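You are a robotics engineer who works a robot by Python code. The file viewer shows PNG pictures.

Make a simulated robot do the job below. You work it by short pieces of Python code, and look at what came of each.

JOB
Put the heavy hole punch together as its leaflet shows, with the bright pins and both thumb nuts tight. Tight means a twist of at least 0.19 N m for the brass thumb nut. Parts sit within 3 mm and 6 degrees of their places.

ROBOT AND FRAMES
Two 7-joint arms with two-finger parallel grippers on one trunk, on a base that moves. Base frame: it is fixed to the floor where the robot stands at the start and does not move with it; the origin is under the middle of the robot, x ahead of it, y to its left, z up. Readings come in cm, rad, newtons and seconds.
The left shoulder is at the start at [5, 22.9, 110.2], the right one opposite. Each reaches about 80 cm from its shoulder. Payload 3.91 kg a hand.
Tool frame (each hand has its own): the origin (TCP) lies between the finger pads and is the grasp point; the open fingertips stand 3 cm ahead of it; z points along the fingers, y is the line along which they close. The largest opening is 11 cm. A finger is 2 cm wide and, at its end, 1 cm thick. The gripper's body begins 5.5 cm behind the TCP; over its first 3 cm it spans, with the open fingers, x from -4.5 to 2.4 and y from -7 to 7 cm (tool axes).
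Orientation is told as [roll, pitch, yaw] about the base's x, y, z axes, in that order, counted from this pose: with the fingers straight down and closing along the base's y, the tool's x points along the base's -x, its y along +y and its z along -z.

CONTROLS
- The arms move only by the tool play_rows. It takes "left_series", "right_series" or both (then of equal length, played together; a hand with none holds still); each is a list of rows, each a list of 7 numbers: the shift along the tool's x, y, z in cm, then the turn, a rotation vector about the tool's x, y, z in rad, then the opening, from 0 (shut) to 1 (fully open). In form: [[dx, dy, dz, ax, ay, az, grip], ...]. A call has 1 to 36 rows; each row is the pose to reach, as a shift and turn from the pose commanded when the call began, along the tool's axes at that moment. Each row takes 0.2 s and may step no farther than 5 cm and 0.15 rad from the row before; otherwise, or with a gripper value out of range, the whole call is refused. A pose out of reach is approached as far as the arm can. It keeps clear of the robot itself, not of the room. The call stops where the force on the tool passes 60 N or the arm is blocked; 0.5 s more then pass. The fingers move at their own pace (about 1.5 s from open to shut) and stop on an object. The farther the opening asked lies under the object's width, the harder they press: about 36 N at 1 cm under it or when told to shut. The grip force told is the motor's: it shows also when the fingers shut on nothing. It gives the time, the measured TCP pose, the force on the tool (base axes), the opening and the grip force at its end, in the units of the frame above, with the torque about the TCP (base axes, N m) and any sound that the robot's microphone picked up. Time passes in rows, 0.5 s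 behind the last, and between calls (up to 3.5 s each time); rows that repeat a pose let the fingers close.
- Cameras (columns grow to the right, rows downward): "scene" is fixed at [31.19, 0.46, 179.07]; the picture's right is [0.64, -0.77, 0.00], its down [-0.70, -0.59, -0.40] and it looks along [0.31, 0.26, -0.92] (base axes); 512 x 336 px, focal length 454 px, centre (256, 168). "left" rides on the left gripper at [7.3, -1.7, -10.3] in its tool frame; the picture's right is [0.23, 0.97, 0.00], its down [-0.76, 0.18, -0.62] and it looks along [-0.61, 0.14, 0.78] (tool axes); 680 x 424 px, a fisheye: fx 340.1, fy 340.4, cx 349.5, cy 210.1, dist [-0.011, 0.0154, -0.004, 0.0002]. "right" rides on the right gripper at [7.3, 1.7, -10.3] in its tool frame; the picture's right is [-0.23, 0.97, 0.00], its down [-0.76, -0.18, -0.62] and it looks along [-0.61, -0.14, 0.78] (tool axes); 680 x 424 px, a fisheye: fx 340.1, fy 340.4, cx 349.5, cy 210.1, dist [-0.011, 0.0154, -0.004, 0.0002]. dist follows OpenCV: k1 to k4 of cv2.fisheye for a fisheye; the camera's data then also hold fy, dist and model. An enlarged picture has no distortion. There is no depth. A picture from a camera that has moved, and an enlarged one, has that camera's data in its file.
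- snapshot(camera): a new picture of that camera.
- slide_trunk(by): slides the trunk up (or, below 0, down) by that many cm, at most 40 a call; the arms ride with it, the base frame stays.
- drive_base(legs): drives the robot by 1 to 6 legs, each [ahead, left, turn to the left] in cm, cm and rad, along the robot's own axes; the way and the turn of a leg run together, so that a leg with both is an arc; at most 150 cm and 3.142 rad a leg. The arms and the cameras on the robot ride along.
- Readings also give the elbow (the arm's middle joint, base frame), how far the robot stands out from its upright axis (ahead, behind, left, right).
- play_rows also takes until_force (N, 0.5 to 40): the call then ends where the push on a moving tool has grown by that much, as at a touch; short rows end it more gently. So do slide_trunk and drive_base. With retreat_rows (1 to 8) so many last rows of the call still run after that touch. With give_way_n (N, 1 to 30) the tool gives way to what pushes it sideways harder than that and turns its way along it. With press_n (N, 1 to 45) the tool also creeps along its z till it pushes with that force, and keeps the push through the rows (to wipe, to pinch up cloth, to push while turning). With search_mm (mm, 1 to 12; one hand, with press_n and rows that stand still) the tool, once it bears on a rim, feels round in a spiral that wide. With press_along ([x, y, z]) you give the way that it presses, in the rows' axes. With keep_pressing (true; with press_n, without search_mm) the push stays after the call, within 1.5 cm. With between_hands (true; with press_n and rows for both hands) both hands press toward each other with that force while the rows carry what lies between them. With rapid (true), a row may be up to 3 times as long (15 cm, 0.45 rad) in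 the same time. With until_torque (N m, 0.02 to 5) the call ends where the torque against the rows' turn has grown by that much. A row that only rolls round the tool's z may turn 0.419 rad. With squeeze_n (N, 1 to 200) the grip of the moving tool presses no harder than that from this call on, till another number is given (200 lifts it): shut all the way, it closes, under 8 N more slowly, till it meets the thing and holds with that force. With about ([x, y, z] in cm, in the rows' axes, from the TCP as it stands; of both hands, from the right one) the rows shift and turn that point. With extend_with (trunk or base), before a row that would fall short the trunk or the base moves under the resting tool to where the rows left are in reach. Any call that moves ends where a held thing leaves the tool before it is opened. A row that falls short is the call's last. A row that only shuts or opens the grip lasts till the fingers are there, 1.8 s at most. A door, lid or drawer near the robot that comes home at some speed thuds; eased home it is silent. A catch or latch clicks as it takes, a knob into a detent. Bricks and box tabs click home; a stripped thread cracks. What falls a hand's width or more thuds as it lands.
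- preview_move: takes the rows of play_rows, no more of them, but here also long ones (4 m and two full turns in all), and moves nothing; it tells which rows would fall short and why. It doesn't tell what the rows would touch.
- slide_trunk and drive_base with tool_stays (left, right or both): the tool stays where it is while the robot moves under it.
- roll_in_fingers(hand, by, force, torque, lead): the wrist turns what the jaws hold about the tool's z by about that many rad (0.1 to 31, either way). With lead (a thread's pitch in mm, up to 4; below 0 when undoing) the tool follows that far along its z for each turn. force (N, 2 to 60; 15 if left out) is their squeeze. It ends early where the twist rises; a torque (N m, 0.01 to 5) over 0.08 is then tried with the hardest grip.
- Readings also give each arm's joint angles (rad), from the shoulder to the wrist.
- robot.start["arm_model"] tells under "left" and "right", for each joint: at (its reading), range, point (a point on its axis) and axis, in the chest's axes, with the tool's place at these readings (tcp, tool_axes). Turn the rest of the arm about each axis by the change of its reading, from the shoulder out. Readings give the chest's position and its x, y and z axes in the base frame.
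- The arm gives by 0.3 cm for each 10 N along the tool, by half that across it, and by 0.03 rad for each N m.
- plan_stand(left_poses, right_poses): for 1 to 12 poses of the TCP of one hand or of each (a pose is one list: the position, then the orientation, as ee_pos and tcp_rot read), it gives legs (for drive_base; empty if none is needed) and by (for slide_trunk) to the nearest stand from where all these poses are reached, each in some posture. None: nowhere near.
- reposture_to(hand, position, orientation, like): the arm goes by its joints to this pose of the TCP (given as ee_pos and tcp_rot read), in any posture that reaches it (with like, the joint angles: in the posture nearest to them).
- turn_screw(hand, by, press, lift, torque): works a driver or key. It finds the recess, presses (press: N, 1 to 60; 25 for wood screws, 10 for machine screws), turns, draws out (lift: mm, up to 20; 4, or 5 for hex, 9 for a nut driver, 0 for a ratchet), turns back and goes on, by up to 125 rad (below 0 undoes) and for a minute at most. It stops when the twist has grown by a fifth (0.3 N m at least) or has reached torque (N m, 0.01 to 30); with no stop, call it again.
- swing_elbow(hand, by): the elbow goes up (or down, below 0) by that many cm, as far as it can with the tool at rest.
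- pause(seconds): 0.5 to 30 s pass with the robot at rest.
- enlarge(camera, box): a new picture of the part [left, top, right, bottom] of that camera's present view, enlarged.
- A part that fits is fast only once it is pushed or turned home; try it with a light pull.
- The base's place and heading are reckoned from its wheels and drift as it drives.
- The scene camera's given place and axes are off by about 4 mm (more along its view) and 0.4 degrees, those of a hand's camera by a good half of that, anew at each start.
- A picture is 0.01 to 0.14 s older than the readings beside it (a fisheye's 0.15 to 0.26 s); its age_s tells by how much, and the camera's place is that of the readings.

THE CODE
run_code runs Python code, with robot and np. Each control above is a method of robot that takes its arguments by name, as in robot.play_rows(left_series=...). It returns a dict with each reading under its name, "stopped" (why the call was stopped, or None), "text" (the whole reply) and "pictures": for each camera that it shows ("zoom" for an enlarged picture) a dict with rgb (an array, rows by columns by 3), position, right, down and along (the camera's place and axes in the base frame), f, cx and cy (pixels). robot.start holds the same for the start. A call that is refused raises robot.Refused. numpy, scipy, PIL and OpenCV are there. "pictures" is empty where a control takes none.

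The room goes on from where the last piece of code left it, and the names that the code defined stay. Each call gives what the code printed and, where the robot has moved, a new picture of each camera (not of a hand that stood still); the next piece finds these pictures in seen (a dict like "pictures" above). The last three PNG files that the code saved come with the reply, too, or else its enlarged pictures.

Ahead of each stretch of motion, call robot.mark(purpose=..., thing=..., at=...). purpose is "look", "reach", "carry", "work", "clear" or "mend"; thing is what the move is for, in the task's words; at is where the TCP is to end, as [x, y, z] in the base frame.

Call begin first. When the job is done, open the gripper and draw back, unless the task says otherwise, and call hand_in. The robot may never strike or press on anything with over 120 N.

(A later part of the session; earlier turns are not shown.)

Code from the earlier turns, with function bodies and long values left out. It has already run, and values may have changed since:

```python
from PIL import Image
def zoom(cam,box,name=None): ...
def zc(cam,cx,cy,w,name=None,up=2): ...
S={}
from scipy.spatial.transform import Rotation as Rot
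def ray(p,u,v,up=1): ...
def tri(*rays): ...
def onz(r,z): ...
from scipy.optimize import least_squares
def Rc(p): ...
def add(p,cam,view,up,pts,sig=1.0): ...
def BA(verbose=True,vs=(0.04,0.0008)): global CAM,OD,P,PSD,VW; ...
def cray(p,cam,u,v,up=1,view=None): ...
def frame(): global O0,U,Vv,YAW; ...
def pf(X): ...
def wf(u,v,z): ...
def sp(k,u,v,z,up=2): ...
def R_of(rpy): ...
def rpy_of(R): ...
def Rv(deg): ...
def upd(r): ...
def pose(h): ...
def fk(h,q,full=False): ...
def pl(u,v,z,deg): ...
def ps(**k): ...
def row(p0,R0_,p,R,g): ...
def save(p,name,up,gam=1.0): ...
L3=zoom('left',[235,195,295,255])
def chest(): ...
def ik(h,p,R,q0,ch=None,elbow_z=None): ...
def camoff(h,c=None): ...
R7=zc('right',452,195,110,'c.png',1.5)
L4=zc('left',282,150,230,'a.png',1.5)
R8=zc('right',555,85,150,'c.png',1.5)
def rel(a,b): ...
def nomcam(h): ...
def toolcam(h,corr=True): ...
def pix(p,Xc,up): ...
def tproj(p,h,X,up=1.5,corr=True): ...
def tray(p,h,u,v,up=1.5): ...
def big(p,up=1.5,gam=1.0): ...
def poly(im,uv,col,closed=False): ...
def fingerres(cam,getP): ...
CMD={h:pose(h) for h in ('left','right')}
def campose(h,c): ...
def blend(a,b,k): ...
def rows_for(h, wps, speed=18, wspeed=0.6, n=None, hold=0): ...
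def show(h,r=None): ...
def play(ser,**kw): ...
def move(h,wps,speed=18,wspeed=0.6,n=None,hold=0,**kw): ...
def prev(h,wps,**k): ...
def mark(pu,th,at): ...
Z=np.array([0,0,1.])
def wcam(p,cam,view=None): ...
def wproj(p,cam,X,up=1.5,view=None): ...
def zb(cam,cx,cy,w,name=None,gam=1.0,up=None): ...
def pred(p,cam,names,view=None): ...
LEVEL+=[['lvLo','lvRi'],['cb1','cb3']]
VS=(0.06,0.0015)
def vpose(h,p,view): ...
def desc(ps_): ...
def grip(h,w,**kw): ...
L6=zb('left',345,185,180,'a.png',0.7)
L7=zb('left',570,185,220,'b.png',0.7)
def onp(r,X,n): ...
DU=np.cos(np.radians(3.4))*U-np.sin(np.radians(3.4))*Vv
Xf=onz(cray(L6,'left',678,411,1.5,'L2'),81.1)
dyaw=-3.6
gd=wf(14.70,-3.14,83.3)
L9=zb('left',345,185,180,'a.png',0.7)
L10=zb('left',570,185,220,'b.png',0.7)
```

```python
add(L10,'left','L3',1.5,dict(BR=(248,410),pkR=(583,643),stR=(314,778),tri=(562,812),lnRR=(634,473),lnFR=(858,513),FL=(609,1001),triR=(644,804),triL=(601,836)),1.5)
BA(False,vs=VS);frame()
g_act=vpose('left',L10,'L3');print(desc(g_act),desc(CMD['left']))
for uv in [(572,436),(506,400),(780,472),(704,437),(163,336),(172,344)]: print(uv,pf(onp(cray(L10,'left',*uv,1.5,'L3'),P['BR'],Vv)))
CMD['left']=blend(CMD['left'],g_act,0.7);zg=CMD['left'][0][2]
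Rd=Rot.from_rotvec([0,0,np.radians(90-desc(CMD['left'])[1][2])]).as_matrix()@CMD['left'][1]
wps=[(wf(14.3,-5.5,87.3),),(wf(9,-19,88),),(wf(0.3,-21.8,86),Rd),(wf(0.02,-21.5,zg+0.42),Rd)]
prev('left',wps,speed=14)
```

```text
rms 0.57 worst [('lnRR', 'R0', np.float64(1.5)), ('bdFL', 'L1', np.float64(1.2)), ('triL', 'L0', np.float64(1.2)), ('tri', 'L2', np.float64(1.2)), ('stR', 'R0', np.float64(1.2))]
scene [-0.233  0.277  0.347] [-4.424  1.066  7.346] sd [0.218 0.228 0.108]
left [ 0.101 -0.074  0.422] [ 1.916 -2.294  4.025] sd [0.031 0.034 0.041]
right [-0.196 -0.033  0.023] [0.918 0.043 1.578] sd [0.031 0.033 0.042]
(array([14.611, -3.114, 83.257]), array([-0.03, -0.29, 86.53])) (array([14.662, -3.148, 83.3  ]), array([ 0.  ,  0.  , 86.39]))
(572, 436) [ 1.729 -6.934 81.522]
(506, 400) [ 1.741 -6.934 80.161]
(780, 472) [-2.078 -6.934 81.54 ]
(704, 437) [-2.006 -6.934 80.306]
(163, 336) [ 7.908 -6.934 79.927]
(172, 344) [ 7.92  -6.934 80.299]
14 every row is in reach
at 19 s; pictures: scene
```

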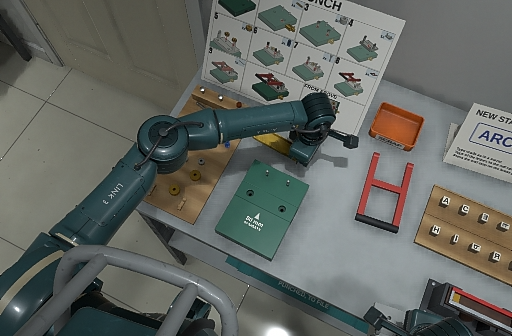

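```python
mark('carry','chip drawer',wf(0,-8.4,zg+0.4))
r=move('left',wps,speed=12)
L11=zb('left',360,190,400,'a.png',0.7);pred(L11,'left',['BR','FR','FRb','cb1','cb2','cb3','hLo','lvLo','lvRi'])
S['d2']=zb('scene',315,225,100,'b.png')
print(desc(campose('left',L11)))
```

```text
left meas [ -0.16  -21.389  83.72 ] rot [-0.17 -0.06 89.84] cmd [  0.02 -21.5   83.69] w 1.27 gf 36.1 F [-0.1, -0.3, -0.2] T [0.01, 0.02, -0.01] q [1.522, -0.272, -1.785, 0.955, -1.496, 1.379, -0.262]
stopped: None {"left joints allow a turn about the tool's z of": [2.618, -3.316]} chest z [14.68, 8.27, 110.19]
{'BR': (131, 815), 'FR': (676, 876), 'FRb': (661, 806), 'cb1': (-355, 391), 'cb2': (-280, 398), 'cb3': (-697, -47), 'hLo': (165, 469), 'lvLo': (-571, 419), 'lvRi': (-1086, -86)}
(array([ -0.034, -21.5  ,  83.719]), array([-0.14, -0.11, 89.85]))
at 22 s; pictures: scene, left, a.png, b.png
```

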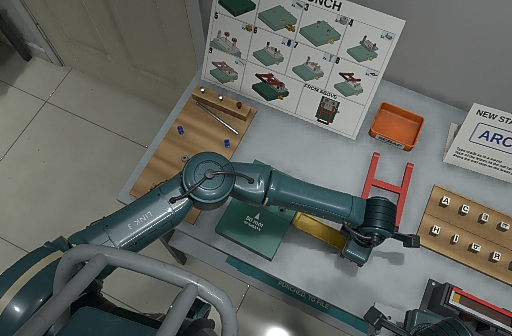

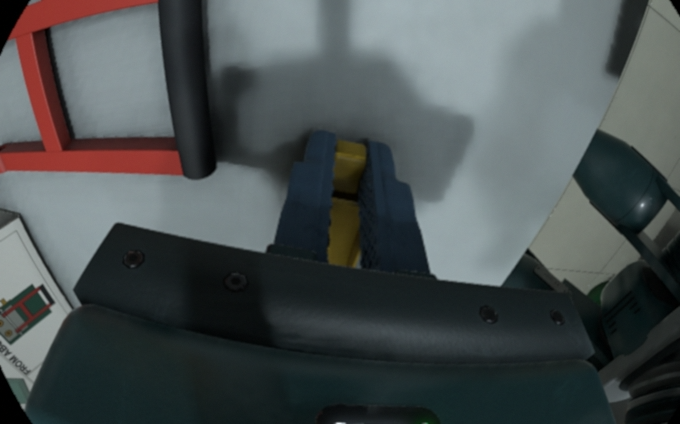

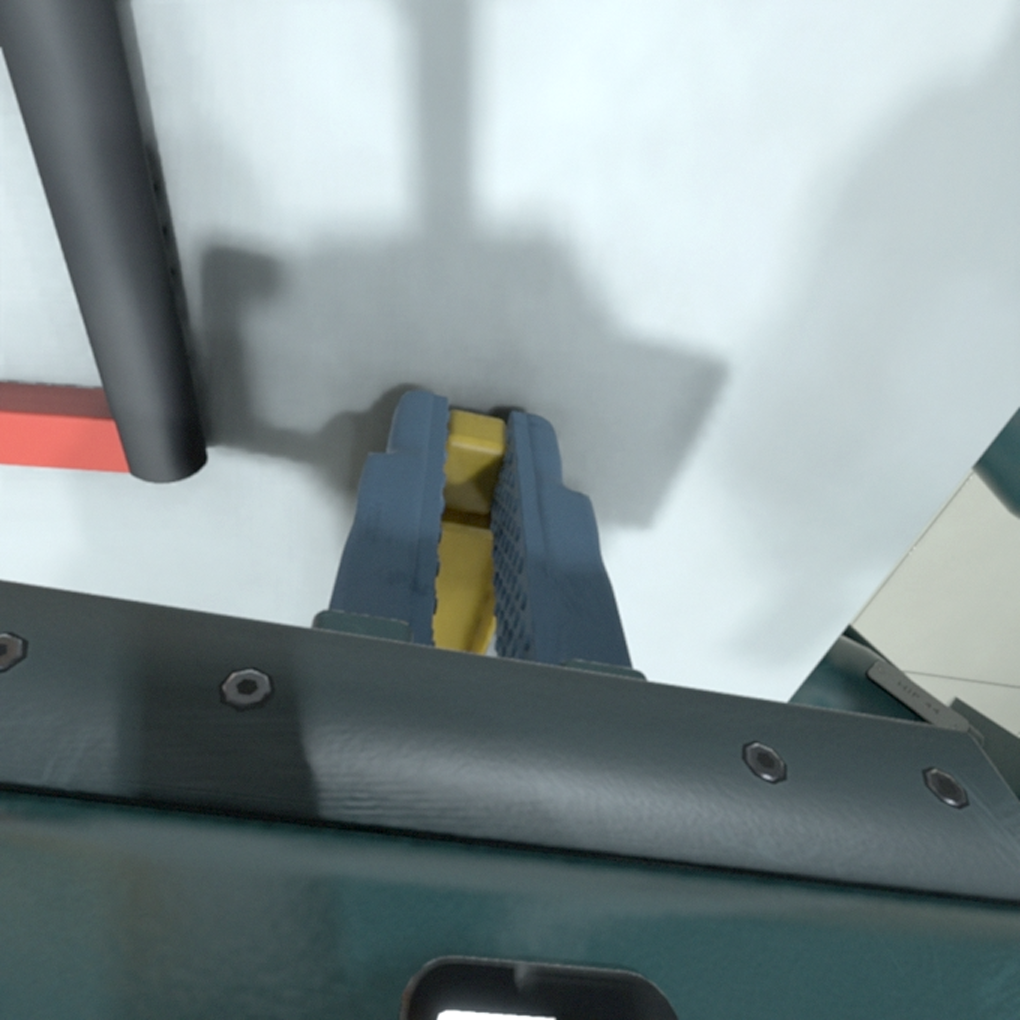

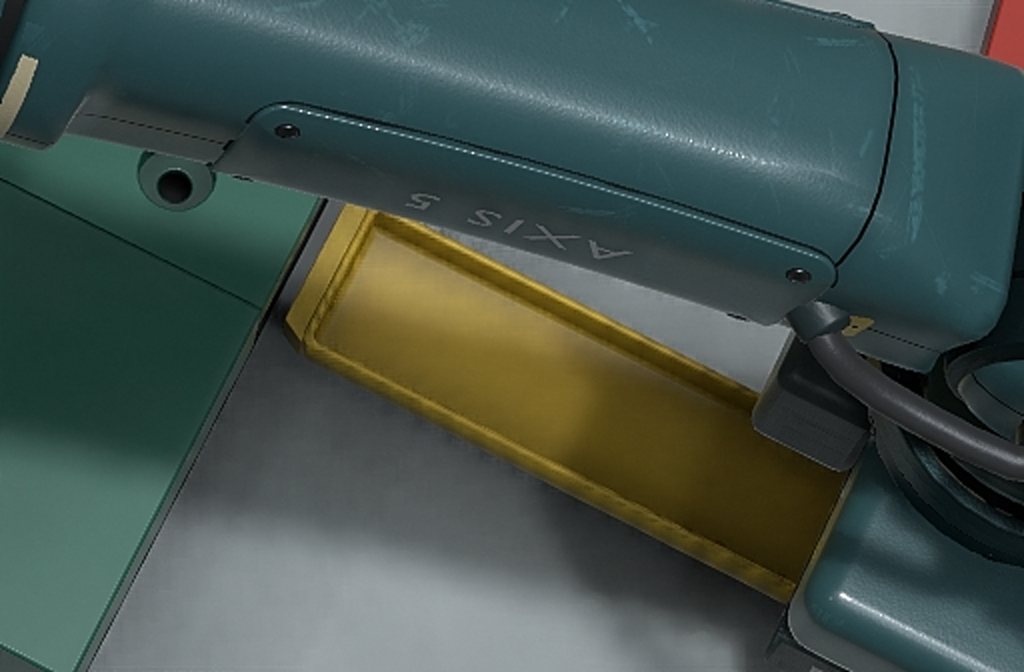

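```python
for uv in [(286,316),(300,337),(790,590),(378,212),(346,204),(755,395)]: print(uv,pf(sp('d2',*uv,81.55)))
for uv in [(157,212),(174,236),(688,514),(266,103),(233,101),(778,374)]: print(uv,pf(sp('drawer',*uv,81.15)))
print(pf(sp('d2',262,308,82.88)))
```

```text
(286, 316) [-1.391 -7.421 81.55 ]
(300, 337) [-1.673 -7.897 81.55 ]
(790, 590) [ -1.813 -19.521  81.55 ]
(378, 212) [ 1.673 -8.172 81.55 ]
(346, 204) [ 1.511 -7.471 81.55 ]
(755, 395) [  1.743 -17.15   81.55 ]
(157, 212) [14.029 10.909 81.15 ]
(174, 236) [13.71  10.353 81.15 ]
(688, 514) [13.004 -1.447 81.15 ]
(266, 103) [17.255 10.118 81.15 ]
(233, 101) [16.984 10.732 81.15 ]
(778, 374) [16.583 -1.7   81.15 ]
[-1.865 -6.973 82.88 ]
at 22 s; pictures: none, as the robot has not moved
```

```python
mark('work','chip drawer',wf(0,-8.4,zg+0.42))
r=move('left',[(wf(0.05,-8.25,zg+0.42),)],speed=2.5,until_force=4)
L12=zb('left',345,185,300,'a.png',0.7)
```

```text
left meas [-0.03  -8.518 83.7  ] rot [-0.17 -0.17 89.95] cmd [-0.03  -8.518 83.7  ] w 1.27 gf 36.0 F [-0.5, 0.0, -0.1] T [0.0, -0.01, 0.05] q [1.58, 0.171, -1.819, 1.494, -1.546, 1.326, -0.168]
stopped: stopped in row 29 (left hand): the force on the tool changed by as much as was asked; the commanded pose now lies on the row's line, as far along as the tool got {"left joints allow a turn about the tool's z of": [2.793, -3.142], 'stopped in row 29 (left hand)': "the force on the tool changed by as much as was asked; the commanded pose now lies on the row's line, as far along as the tool got"} chest z [14.68, 8.27, 110.19]
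at 29 s; pictures: scene, left, a.png
```

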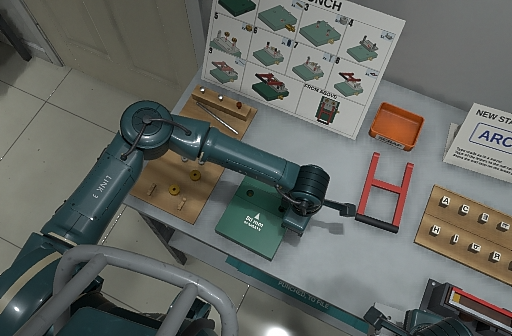

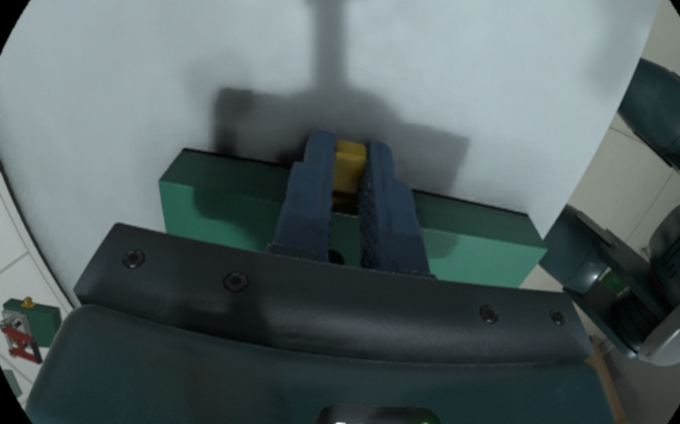

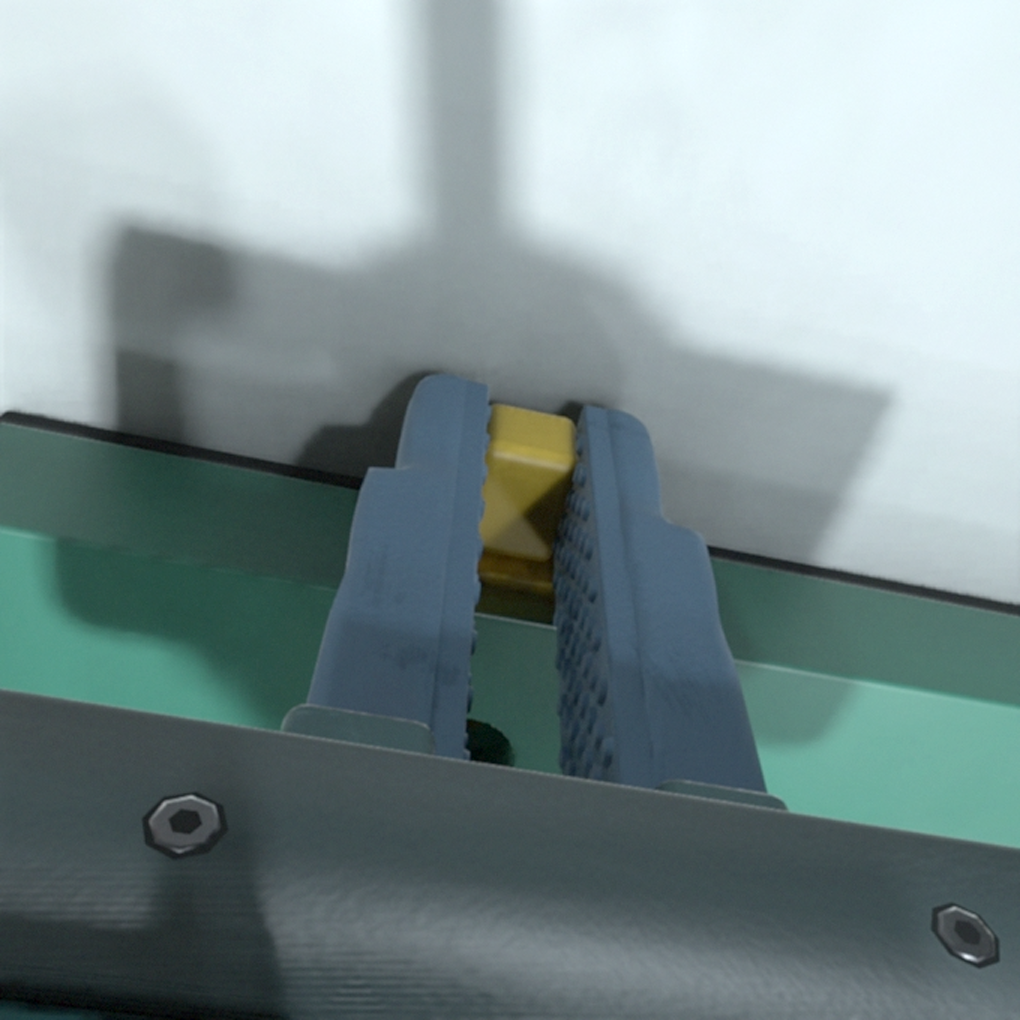

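```python
from scipy.ndimage import map_coordinates, gaussian_filter
def camof(h,hp):
    t,Rt=toolcam(h);return hp[0]+hp[1]@t,hp[1]@Rt
def cdir(p,u,v,up=1.5):
    d=np.linalg.solve(Rc(p),ray(p,u,v,up)[1]);return d/np.linalg.norm(d)
def kray(p,cam,u,v,up=1.5): return cam[0],cam[1]@cdir(p,u,v,up)
def kproj(p,cam,X,up=1.5): return pix(p,(np.atleast_2d(X)-cam[0])@cam[1],up)
def basis(n):
    a=np.cross(n,[1,0,0] if abs(n[0])<0.8 else [0,1,0]);a/=np.linalg.norm(a);return a,np.cross(n,a)
def circ(p,cam,C,rad,n=Z,pol=0,rng=0.2,im=None,fixr=False):
    # fit a circle of about this radius in the plane through C; pol +1: brighter outside
    g=gaussian_filter(np.log(p['rgb'].astype(float)+12),(1,1,0));a,b=basis(n);th=np.linspace(0,2*np.pi,72,endpoint=False);D=np.outer(np.cos(th),a)+np.outer(np.sin(th),b);C=np.array(C,float)
    def grad(C,rs):
        def smp(r):
            uv=kproj(p,cam,(C+D[:,None,:]*r[None,:,None]).reshape(-1,3),1);return np.stack([map_coordinates(g[...,k],[uv[:,1],uv[:,0]],order=1,mode='nearest') for k in range(3)],-1).reshape(72,len(r),3)
        d=smp(rs+0.012)-smp(rs-0.012);return np.linalg.norm(d,axis=2) if pol==0 else np.maximum(pol*d.sum(2),0)
    best=max(((np.sqrt(grad(C+i*a+j*b,rad+np.array([-.03,0,.03])).max(1)).sum(),i,j) for i in np.arange(-rng,rng+.01,.04) for j in np.arange(-rng,rng+.01,.04)));C=C+best[1]*a+best[2]*b
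    for w in (0.07,0.04):
        rs=rad+np.linspace(-w,w,41);G=grad(C,rs);k=G.argmax(1);wt=np.sqrt(G.max(1)/G.max())*((k>0)&(k<40))
        s=least_squares(lambda x:wt*(x[0]*np.cos(th)+x[1]*np.sin(th)+(rad if fixr else x[2])-rs[k]),[0,0,rad],loss='cauchy',f_scale=0.006);C=C+s.x[0]*a+s.x[1]*b;rad=s.x[2]
    if im is not None: poly(im,kproj(p,cam,C+D*rad,im.shape[0]/p['rgb'].shape[0]),(255,0,0),True)
    return C,round(rad,3),int(((np.abs(s.fun)<0.01)&(wt>0.2)).sum())
def loc(h,obs,prior=None,sp_=0.1,sr=0.002):
    # obs: list of (pic,{name or point:(u,v)}); gives the hand's pose in the model
    pr=prior or blend(campose(h,obs[0][0]),CMD[h],0.5);L=[(P[n],cdir(p,*uv),max(1.0/p['f'],0.0008)) for p,d in obs for n,uv in d.items()]
    def hp(x): return pr[0]+x[:3],Rot.from_rotvec(x[3:]).as_matrix()@pr[1]
    def f(x):
        o,R=camof(h,hp(x));r=[x[:3]/sp_,x[3:]/sr]
        for X,d,s in L: e=R.T@(X-o);r.append((e/np.linalg.norm(e)-d)/s)
        return np.concatenate(r)
    s=least_squares(f,np.zeros(6),x_scale=[.1]*3+[.002]*3,loss='soft_l1',f_scale=2);print('loc',desc(hp(s.x)),'res',np.linalg.norm(s.fun[6:].reshape(-1,3),axis=1).round(1),'cmd',pf(CMD[h][0]));return hp(s.x)
for k,n,rd,pol in [('b1','pkL',.85,1),('b1','pkR',.85,1),('board','dieA',.32,1),('board','dieB',.32,1),('board','dieA',.72,0),('board','nutA',1.25,0),('board','nutA',.36,1),('block','h1',.37,1),('block','s1',.76,1)]:
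    C,rr,ok=circ(S[k],wcam(S[k],'scene'),P[n],rd,pol=pol,rng=0.08);print(n,pf(C),pf(P[n]),rr,ok)
print(P['bdFR'])
CMD['left']=(wf(0.03,-8.53,zg+0.42),Rd)
gA=P['dieA']+Z*(3-0.5)
mark('clear','chip drawer',wf(0,-8.5,90))
r=grip('left',2.8)
mark('reach','die',gA)
r=move('left',[(wf(0,-8.3,89.5),),(wf(0.7,14,89.5),Rv(62)),(gA+Z*2.5,Rv(60),2.7)],speed=16)
```

```text
pkL [-0.015  3.997 82.856] [-0.01   3.999 82.856] 0.855 68
pkR [-0.006 -3.99  82.854] [ 0.01  -3.999 82.854] 0.863 69
dieA [ 0.97  22.013 81.624] [ 0.967 21.966 81.624] 0.319 55
dieB [ 2.155 18.179 81.625] [ 2.156 18.15  81.625] 0.318 52
dieA [ 1.01  22.008 81.624] [ 0.967 21.966 81.624] 0.739 32
nutA [-6.946 19.891 82.126] [-6.974 19.815 82.126] 1.213 36
nutA [-6.982 19.838 82.126] [-6.974 19.815 82.126] 0.358 44
h1 [ -2.928 -14.797  81.049] [ -2.931 -14.821  81.049] 0.36 63
s1 [ -8.652 -15.595  82.452] [ -8.645 -15.6    82.452] 0.778 67
[44.004 29.977 80.564]
left meas [-0.016 -8.501 83.69 ] rot [-0.17 -0.17 89.95] cmd [ 0.03 -8.53 83.69] w 2.74 gf 0.0 F [-0.6, 0.4, -0.4] T [0.02, -0.01, 0.02] q [1.58, 0.171, -1.82, 1.494, -1.546, 1.326, -0.168]
stopped: None {'left_mean force': [0.0, 0.04, 0.17], 'right_mean force': [0.28, 0.14, -5.16], "left joints allow a turn about the tool's z of": [2.793, -3.142]} chest z [14.68, 8.27, 110.19]
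left meas [ 0.776 21.981 86.51 ] rot [ 0.06  0.34 60.22] cmd [ 0.967 21.966 86.624] w 2.74 gf 0.0 F [0.3, 0.1, 1.2] T [0.04, 0.01, -0.01] q [1.653, 1.07, -1.822, 1.881, -1.583, 1.384, -1.197]
stopped: None {"left joints allow a turn about the tool's z of": [1.745, -4.189]} chest z [14.68, 8.27, 110.18]
at 32 s; pictures: scene, left
```

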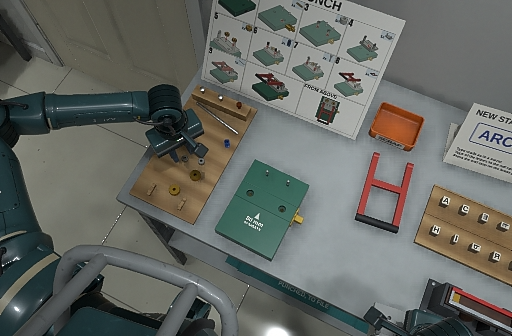

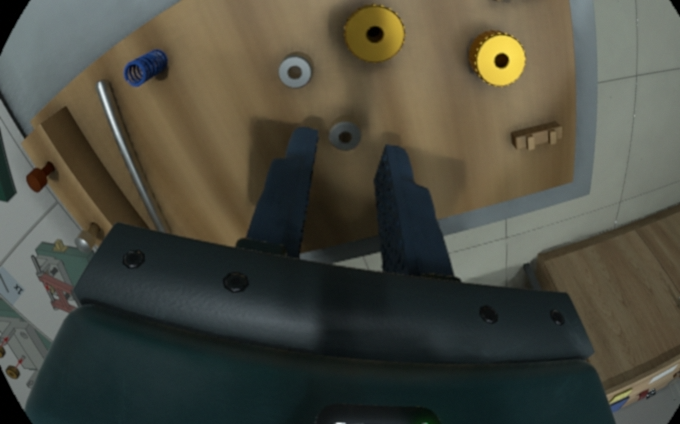

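```python
L13=zb('left',400,135,270,'a.png',0.8);pred(L13,'left',['dieA','dieB','nutA','nutB'])
L14=zb('left',110,145,210,'b.png',0.8);pred(L14,'left',['sprB','pbFR','pinB'])
S['b3']=zb('scene',276,196,85,'c.png');pred(S['b3'],'scene',['pkL','pkR','stL','stR','BR','tri'])
for n in ('pkL','pkR'): C,rr,ok=circ(S['b3'],wcam(S['b3'],'scene'),P[n],.85,pol=1,rng=0.12);print(n,pf(C),rr,ok)
cam=wcam(L13,'left');d={}
for n,rd in (('dieA',.32),('dieB',.32),('nutA',.35),('nutB',.35)):
    C,rr,ok=circ(L13,cam,P[n],rd,pol=1);d[n]=tuple(kproj(L13,cam,C)[0]);print(n,pf(C),rr,ok,np.round(d[n],1))
```

```text
{'dieA': (280, 604), 'dieB': (118, 388), 'nutA': (811, 313), 'nutB': (375, 250)}
{'sprB': (594, 721), 'pbFR': (357, 779), 'pinB': (498, 997)}
{'pkL': (202, 302), 'pkR': (585, 492), 'stL': (410, 38), 'stR': (659, 159), 'BR': (913, 204), 'tri': (314, 540)}
pkL [-0.014  3.997 82.856] 0.856 64
pkR [-0.007 -3.99  82.854] 0.863 67
dieA [ 0.884 21.912 81.624] 0.309 55 [284.2 599.3]
dieB [ 2.069 18.104 81.625] 0.329 71 [122.7 382.6]
nutA [-7.083 19.768 82.126] 0.374 72 [820.3 306.5]
nutB [-1.792 17.421 82.127] 0.378 50 [380.7 244.5]
at 32 s; pictures: a.png, b.png, c.png
```

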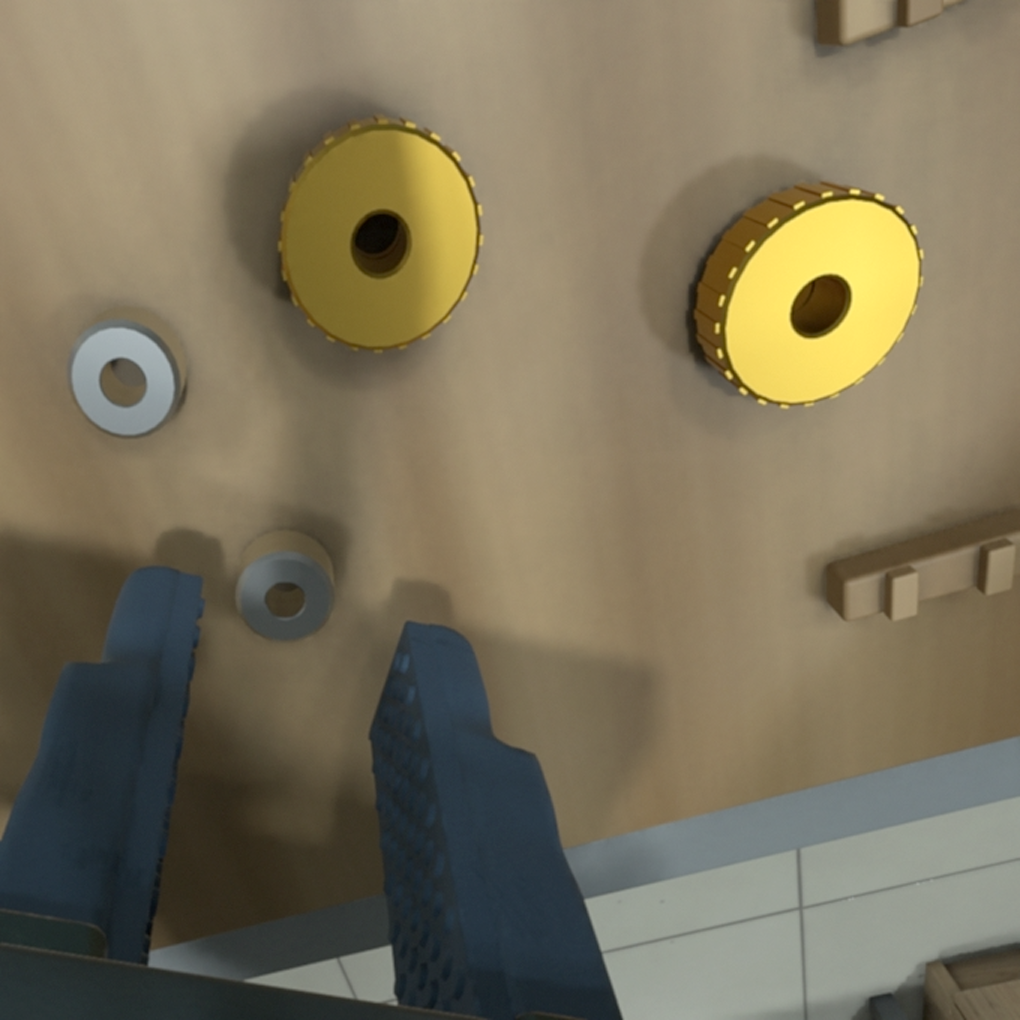

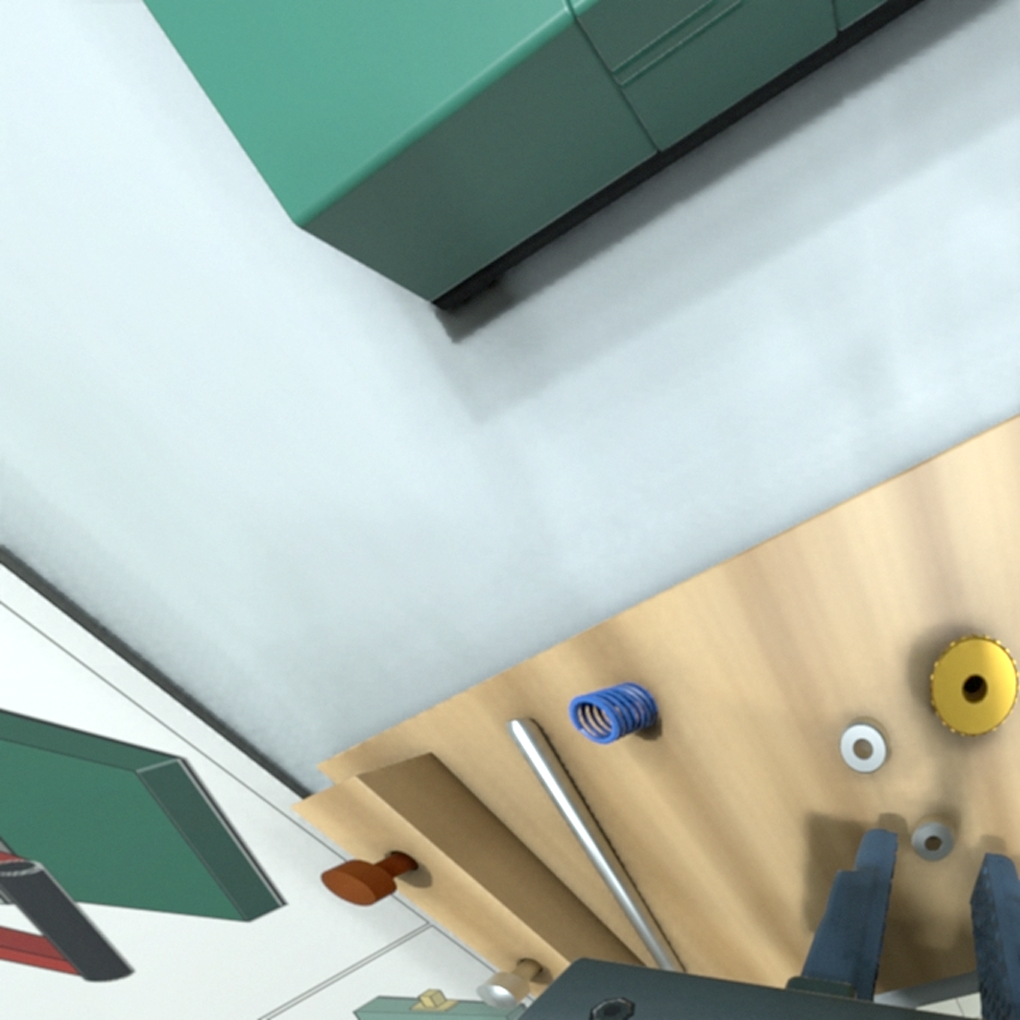

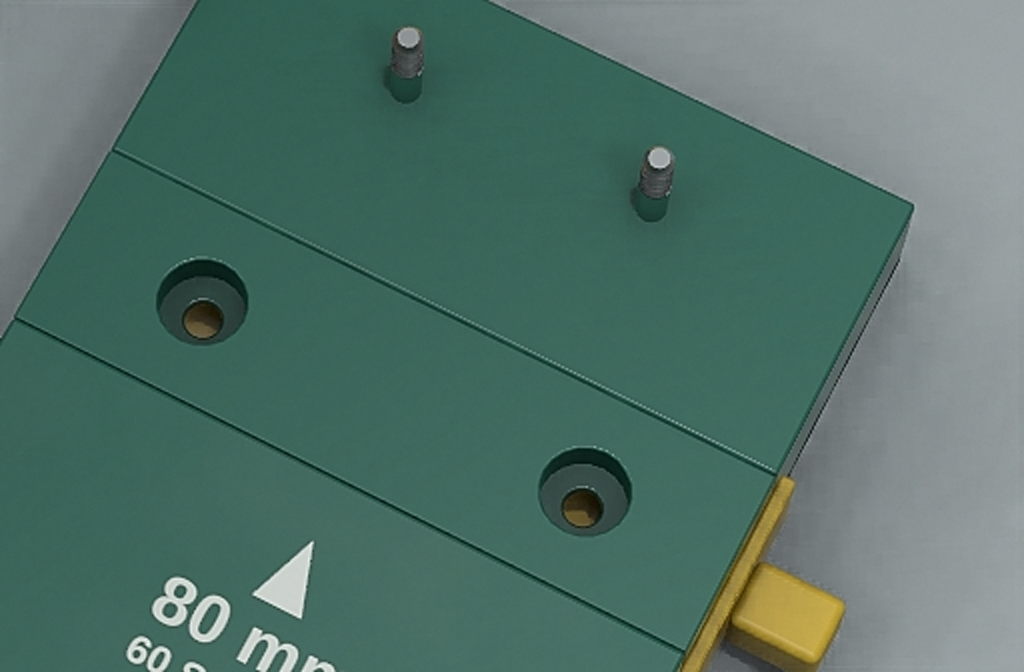

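```python
add(L13,'left','L4',1.5,d)
add(L14,'left','L4',1.5,dict(sprB=(594,718),pbFR=(356,776),BL=(298,225),rodR=(516,724),pinB=(496,996)),1.0)
add(S['pins'],'scene','s',2,dict(rodR=(725,598),rodL=(230,224)),2)
add(L4,'left','L1',1.5,dict(rodR=(362,794),rodL=(710,882)),2)
add(R8,'right','R1',1.5,dict(rodL=(583,926)),3)
LEVEL.append(['rodL','rodR'])
BA(False,vs=VS);frame()
a=vpose('left',L13,'L4');print(desc(a),desc(CMD['left']))
for n in ('dieA','dieB','nutA','nutB','bdFR','sprA','sprB','pinA','pinB','rodL','rodR','pbFR','pkL'): print(n,pf(P[n]))
CMD['left']=(a[0],blend(CMD['left'],a,0.5)[1])
gA=P['dieA']+Z*(3-0.52)
r=move('left',[(gA,Rv(60))],speed=6)
r=grip('left',0,squeeze_n=15)
L15=zb('left',400,135,270,'a.png',0.8)
```

```text
rms 0.57 worst [('lnRR', 'R0', np.float64(1.5)), ('triL', 'L0', np.float64(1.2)), ('tri', 'L2', np.float64(1.2)), ('bdFL', 'L1', np.float64(1.2)), ('FLb', 's', np.float64(1.2))]
scene [-0.24   0.25   0.359] [-4.693  0.956  6.928] sd [0.218 0.221 0.105]
left [ 0.093 -0.073  0.43 ] [ 1.942 -1.949  3.893] sd [0.03  0.032 0.04 ]
right [-0.201 -0.033  0.023] [0.963 0.311 1.339] sd [0.031 0.033 0.041]
(array([ 0.865, 22.004, 86.545]), array([-0.08,  0.31, 60.16])) (array([ 1.01 , 21.969, 86.624]), array([ 0.  ,  0.  , 59.93]))
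dieA [ 0.977 21.949 81.639]
dieB [ 2.158 18.14  81.641]
nutA [-6.971 19.808 82.153]
nutB [-1.703 17.456 82.153]
bdFR [-11.737  12.22   80.577]
sprA [ 6.71  26.569 82.967]
sprB [ 8.769 14.897 82.968]
pinA [17.714 26.579 84.995]
pinB [17.891 21.573 84.995]
rodL [15.452 27.486 81.062]
rodR [12.694 14.221 81.062]
pbFR [16.725 14.102 83.113]
pkL [-0.007  3.999 82.857]
left meas [ 0.971 22.126 83.96 ] rot [-0.11 -0.06 60.15] cmd [ 0.977 21.949 84.119] w 2.74 gf 0.1 F [0.1, -0.4, 0.5] T [0.03, -0.02, 0.0] q [1.635, 1.049, -1.88, 1.864, -1.618, 1.318, -1.187]
stopped: None {"left joints allow a turn about the tool's z of": [1.745, -4.189]} chest z [14.68, 8.27, 110.17]
left meas [ 0.982 22.134 83.95 ] rot [-0.11 -0.17 59.92] cmd [ 0.977 21.949 84.119] w 1.49 gf 13.1 F [0.2, 1.4, -0.2] T [0.03, -0.01, -0.02] q [1.634, 1.047, -1.878, 1.862, -1.618, 1.319, -1.192]
stopped: None {'left_mean force': [-0.03, 0.21, 0.23], 'right_mean force': [0.02, -0.16, -4.91], "left joints allow a turn about the tool's z of": [1.745, -4.189]} chest z [14.68, 8.27, 110.17]
at 36 s; pictures: scene, left, a.png
```

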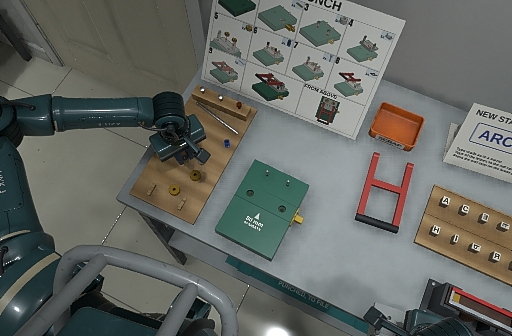

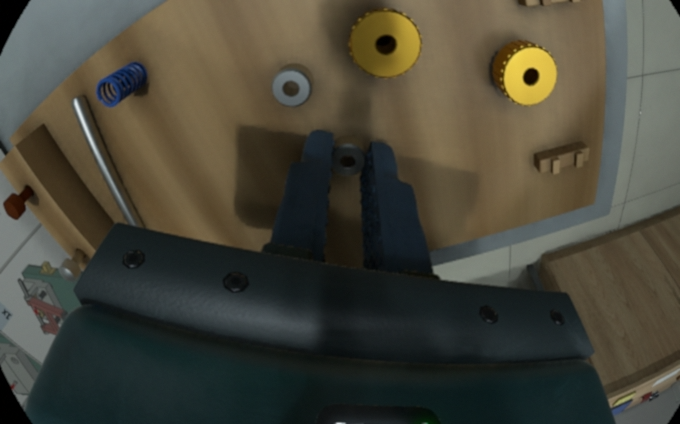

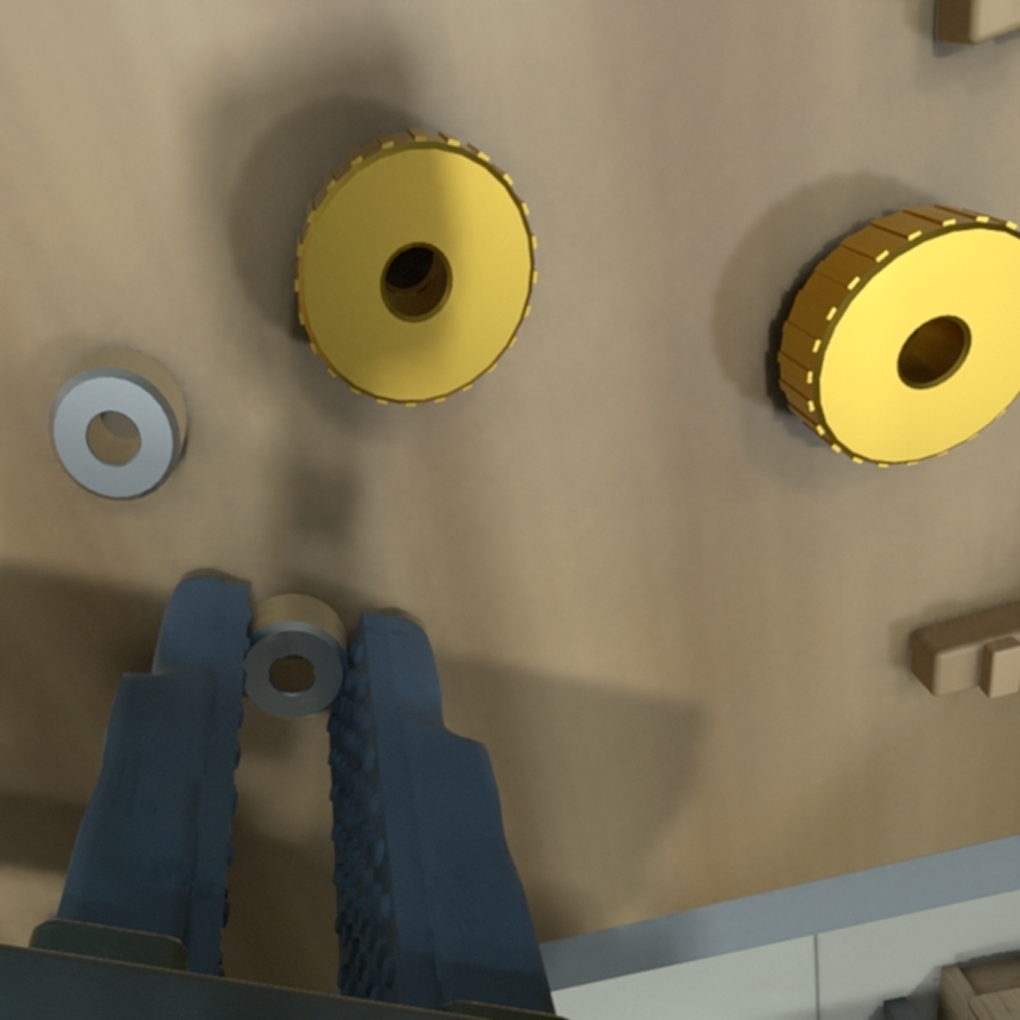

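```python
def auto(p,h,lst,cam=None,rng=0.2):
    cam=cam or wcam(p,h);d={}
    for n,rd,pol in lst:
        C,rr,ok=circ(p,cam,P[n],rd,pol=pol,rng=rng);d[n]=tuple(kproj(p,cam,C)[0]);print(' ',n,(C-P[n]),rr,ok,np.round(d[n],1))
    return d
d=auto(L15,'left',[('dieB',.32,1),('nutA',.37,1),('nutB',.37,1)])
a=loc('left',[(L15,d)])
def intool(p,h,zt,rd,pol=1,x0=(0,0)):
    C,rr,ok=circ(p,toolcam(h),[x0[0],x0[1],zt],rd,pol=pol);print('in tool',C,rr,ok);return C
dT=intool(L15,'left',a[0][2]-P['dieA'][2],.32)
CMD['left']=blend(CMD['left'],a,0.6)
def hand_for(X,T,R): return np.array(X)-R@np.array(T)
DH=1.05
tg=hand_for(P['pkR']+Z*DH,dT,Rv(60))
mark('carry','die',tg-Z*0.4)
r=move('left',[(gA+Z*4.2,),(wf(0,0,88.8),),(tg+Z*0.9,Rv(60))],speed=14)
L16=zb('left',380,150,300,'a.png',0.8);pred(L16,'left',['pkR','pkL','stR','stL','tri','triL','triR','lnRR','lnFR','BR'])
dT2=intool(L16,'left',dT[2],.32)
```

```text
dieB [0.029 0.01  0.   ] 0.33 72 [112.8 438.5]
  nutA [0.038 0.041 0.   ] 0.375 72 [933.7 352.8]
  nutB [0.036 0.031 0.   ] 0.379 69 [416.  283.1]
loc (array([ 1.081, 21.932, 84.089]), array([-0.07, -0.12, 59.91])) res [0.5 0.3 0.4] cmd [ 0.977 21.949 84.119]
in tool [ 0.054 -0.013  2.449] 0.326 48
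left meas [-0.041 -3.781 87.17 ] rot [-0.06 -0.23 59.92] cmd [ 0.023 -3.945 87.254] w 1.49 gf 13.5 F [-0.4, -0.2, 1.2] T [0.02, -0.02, 0.01] q [1.637, 0.332, -1.766, 1.642, -1.524, 1.395, -0.709]
stopped: None {"left joints allow a turn about the tool's z of": [2.269, -3.665]} chest z [14.73, 8.25, 109.93]
{'pkR': (382, 544), 'pkL': (490, 858), 'stR': (92, 771), 'stL': (215, 955), 'tri': (603, 683), 'triL': (682, 687), 'triR': (677, 643), 'lnRR': (205, 413), 'lnFR': (445, 336), 'BR': (-122, 519)}
in tool [ 0.066 -0.003  2.449] 0.307 51
at 39 s; pictures: scene, left, a.png
```

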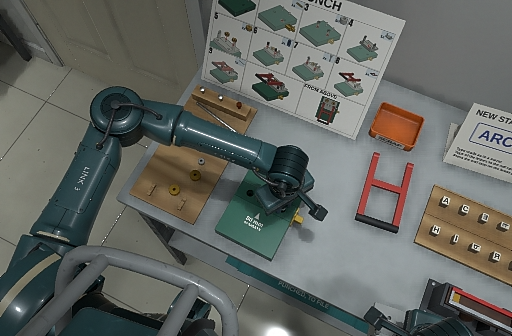

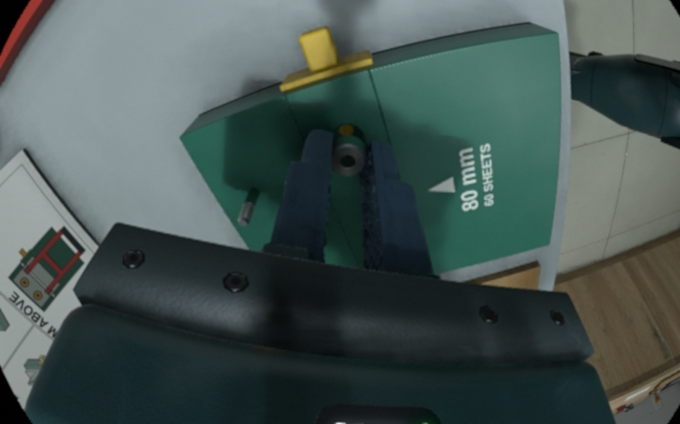

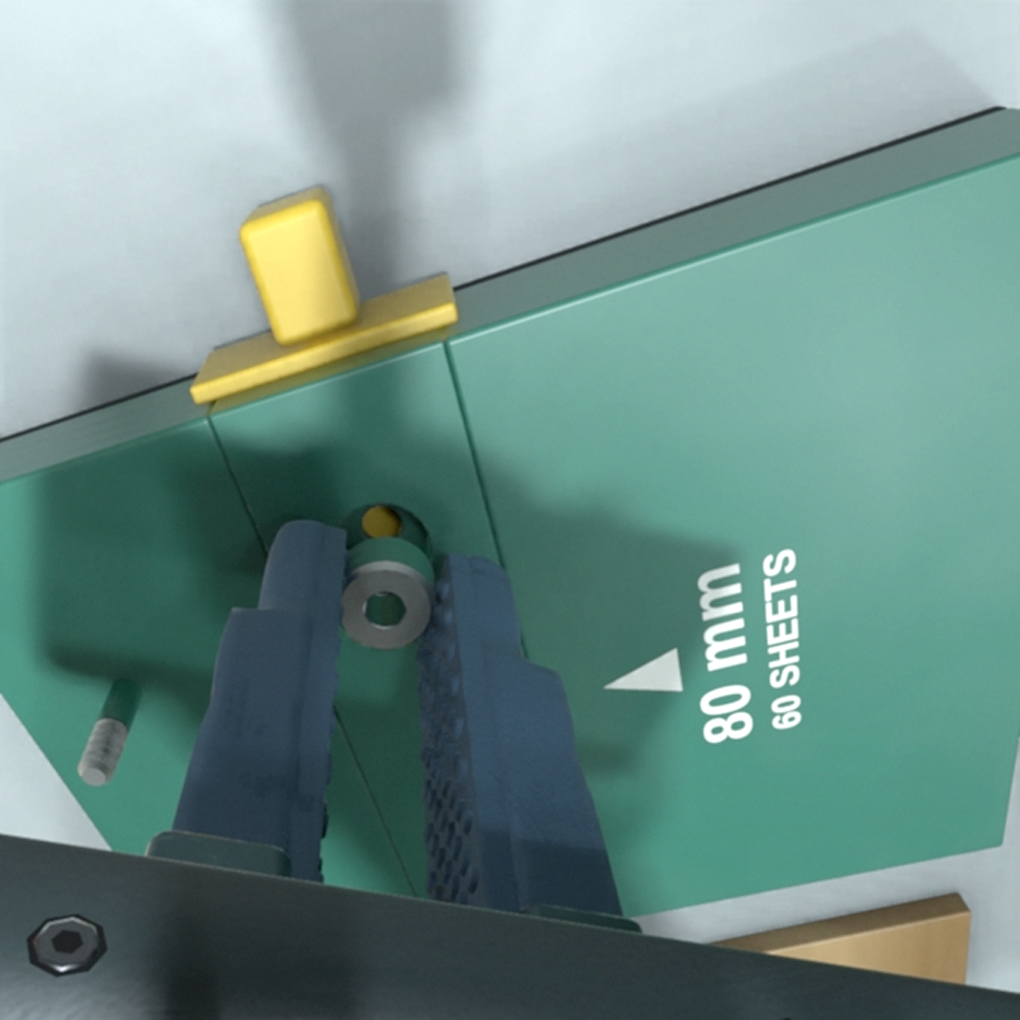

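```python
pts=dict(stR=(93,776),tri=(603,688),triL=(683,692),triR=(677,648),lnRR=(208,417),lnFR=(446,341),FL=(1003,845))
a=loc('left',[(L16,pts)])
L17=zb('left',348,148,80);im=big(L17,1.5,0.6)
C,rr,ok=circ(L17,camof('left',a),P['pkR'],.86,pol=1,rng=0.1,im=im,fixr=True);print(pf(C),rr,ok)
C2,rr,ok=circ(L17,toolcam('left'),dT,.32,pol=1,rng=0.1,im=im);print(C2,rr,ok)
def ring(C,r,n=Z):
    a_,b_=basis(n);th=np.linspace(0,2*np.pi,60);return np.array(C)+r*(np.outer(np.cos(th),a_)+np.outer(np.sin(th),b_))
poly(im,kproj(L17,toolcam('left'),ring(C2+[0,0,0.97],0.78)),(255,255,0))
Image.fromarray(im).save('a.png')
print('die at',pf(a[0]+a[1]@(C2+[0,0,DH])))
```

```text
loc (array([ 0.028, -3.859, 87.174]), array([-0.03, -0.12, 59.98])) res [0.7 0.6 1.  0.5 1.1 0.6 2. ] cmd [ 0.023 -3.945 87.254]
[ 0.058 -3.971 82.855] 0.86 28
[ 0.058 -0.003  2.449] 0.316 66
die at [ 0.007 -3.905 83.674]
at 39 s; pictures: a.png
```

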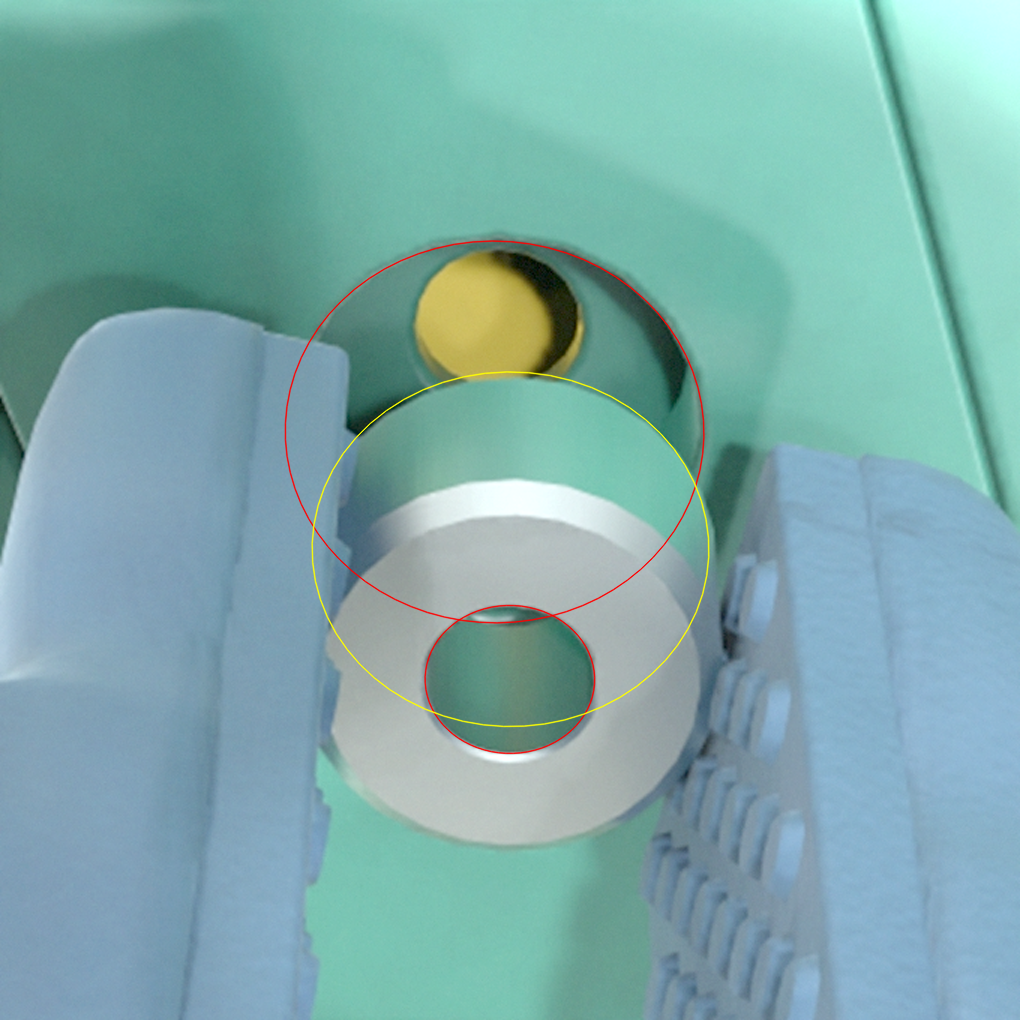

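```python
CMD['left']=(a[0],blend(CMD['left'],a,0.5)[1])
tg=hand_for(wf(0.02,-3.99,0),C2+[0,0,DH],CMD['left'][1]);tg[2]=P['pkR'][2]+3.09
r=move('left',[(tg+Z*0.75,),(tg,)],speed=1.5,until_force=4)
L18=zb('left',380,150,300,'a.png',0.8);pred(L18,'left',['pkR','stR','tri','triL','triR','lnRR','lnFR'])
dT2=intool(L18,'left',dT[2],.32)
```

```text
left meas [ 0.057 -3.945 86.33 ] rot [-0.17 -0.23 59.86] cmd [ 0.057 -3.945 86.33 ] w 1.49 gf 12.9 F [-0.6, -0.1, 1.2] T [0.03, 0.04, 0.01] q [1.62, 0.325, -1.775, 1.632, -1.539, 1.381, -0.71]
stopped: stopped in row 7 (left hand): the force on the tool changed by as much as was asked; the commanded pose now lies on the row's line, as far along as the tool got {"left joints allow a turn about the tool's z of": [2.269, -3.665], 'stopped in row 7 (left hand)': "the force on the tool changed by as much as was asked; the commanded pose now lies on the row's line, as far along as the tool got"} chest z [14.72, 8.25, 109.93]
{'pkR': (392, 583), 'stR': (91, 819), 'tri': (619, 722), 'triL': (701, 726), 'triR': (696, 682), 'lnRR': (207, 450), 'lnFR': (459, 371)}
in tool [ 0.061 -0.003  2.449] 0.306 57
at 41 s; pictures: scene, left, a.png
```

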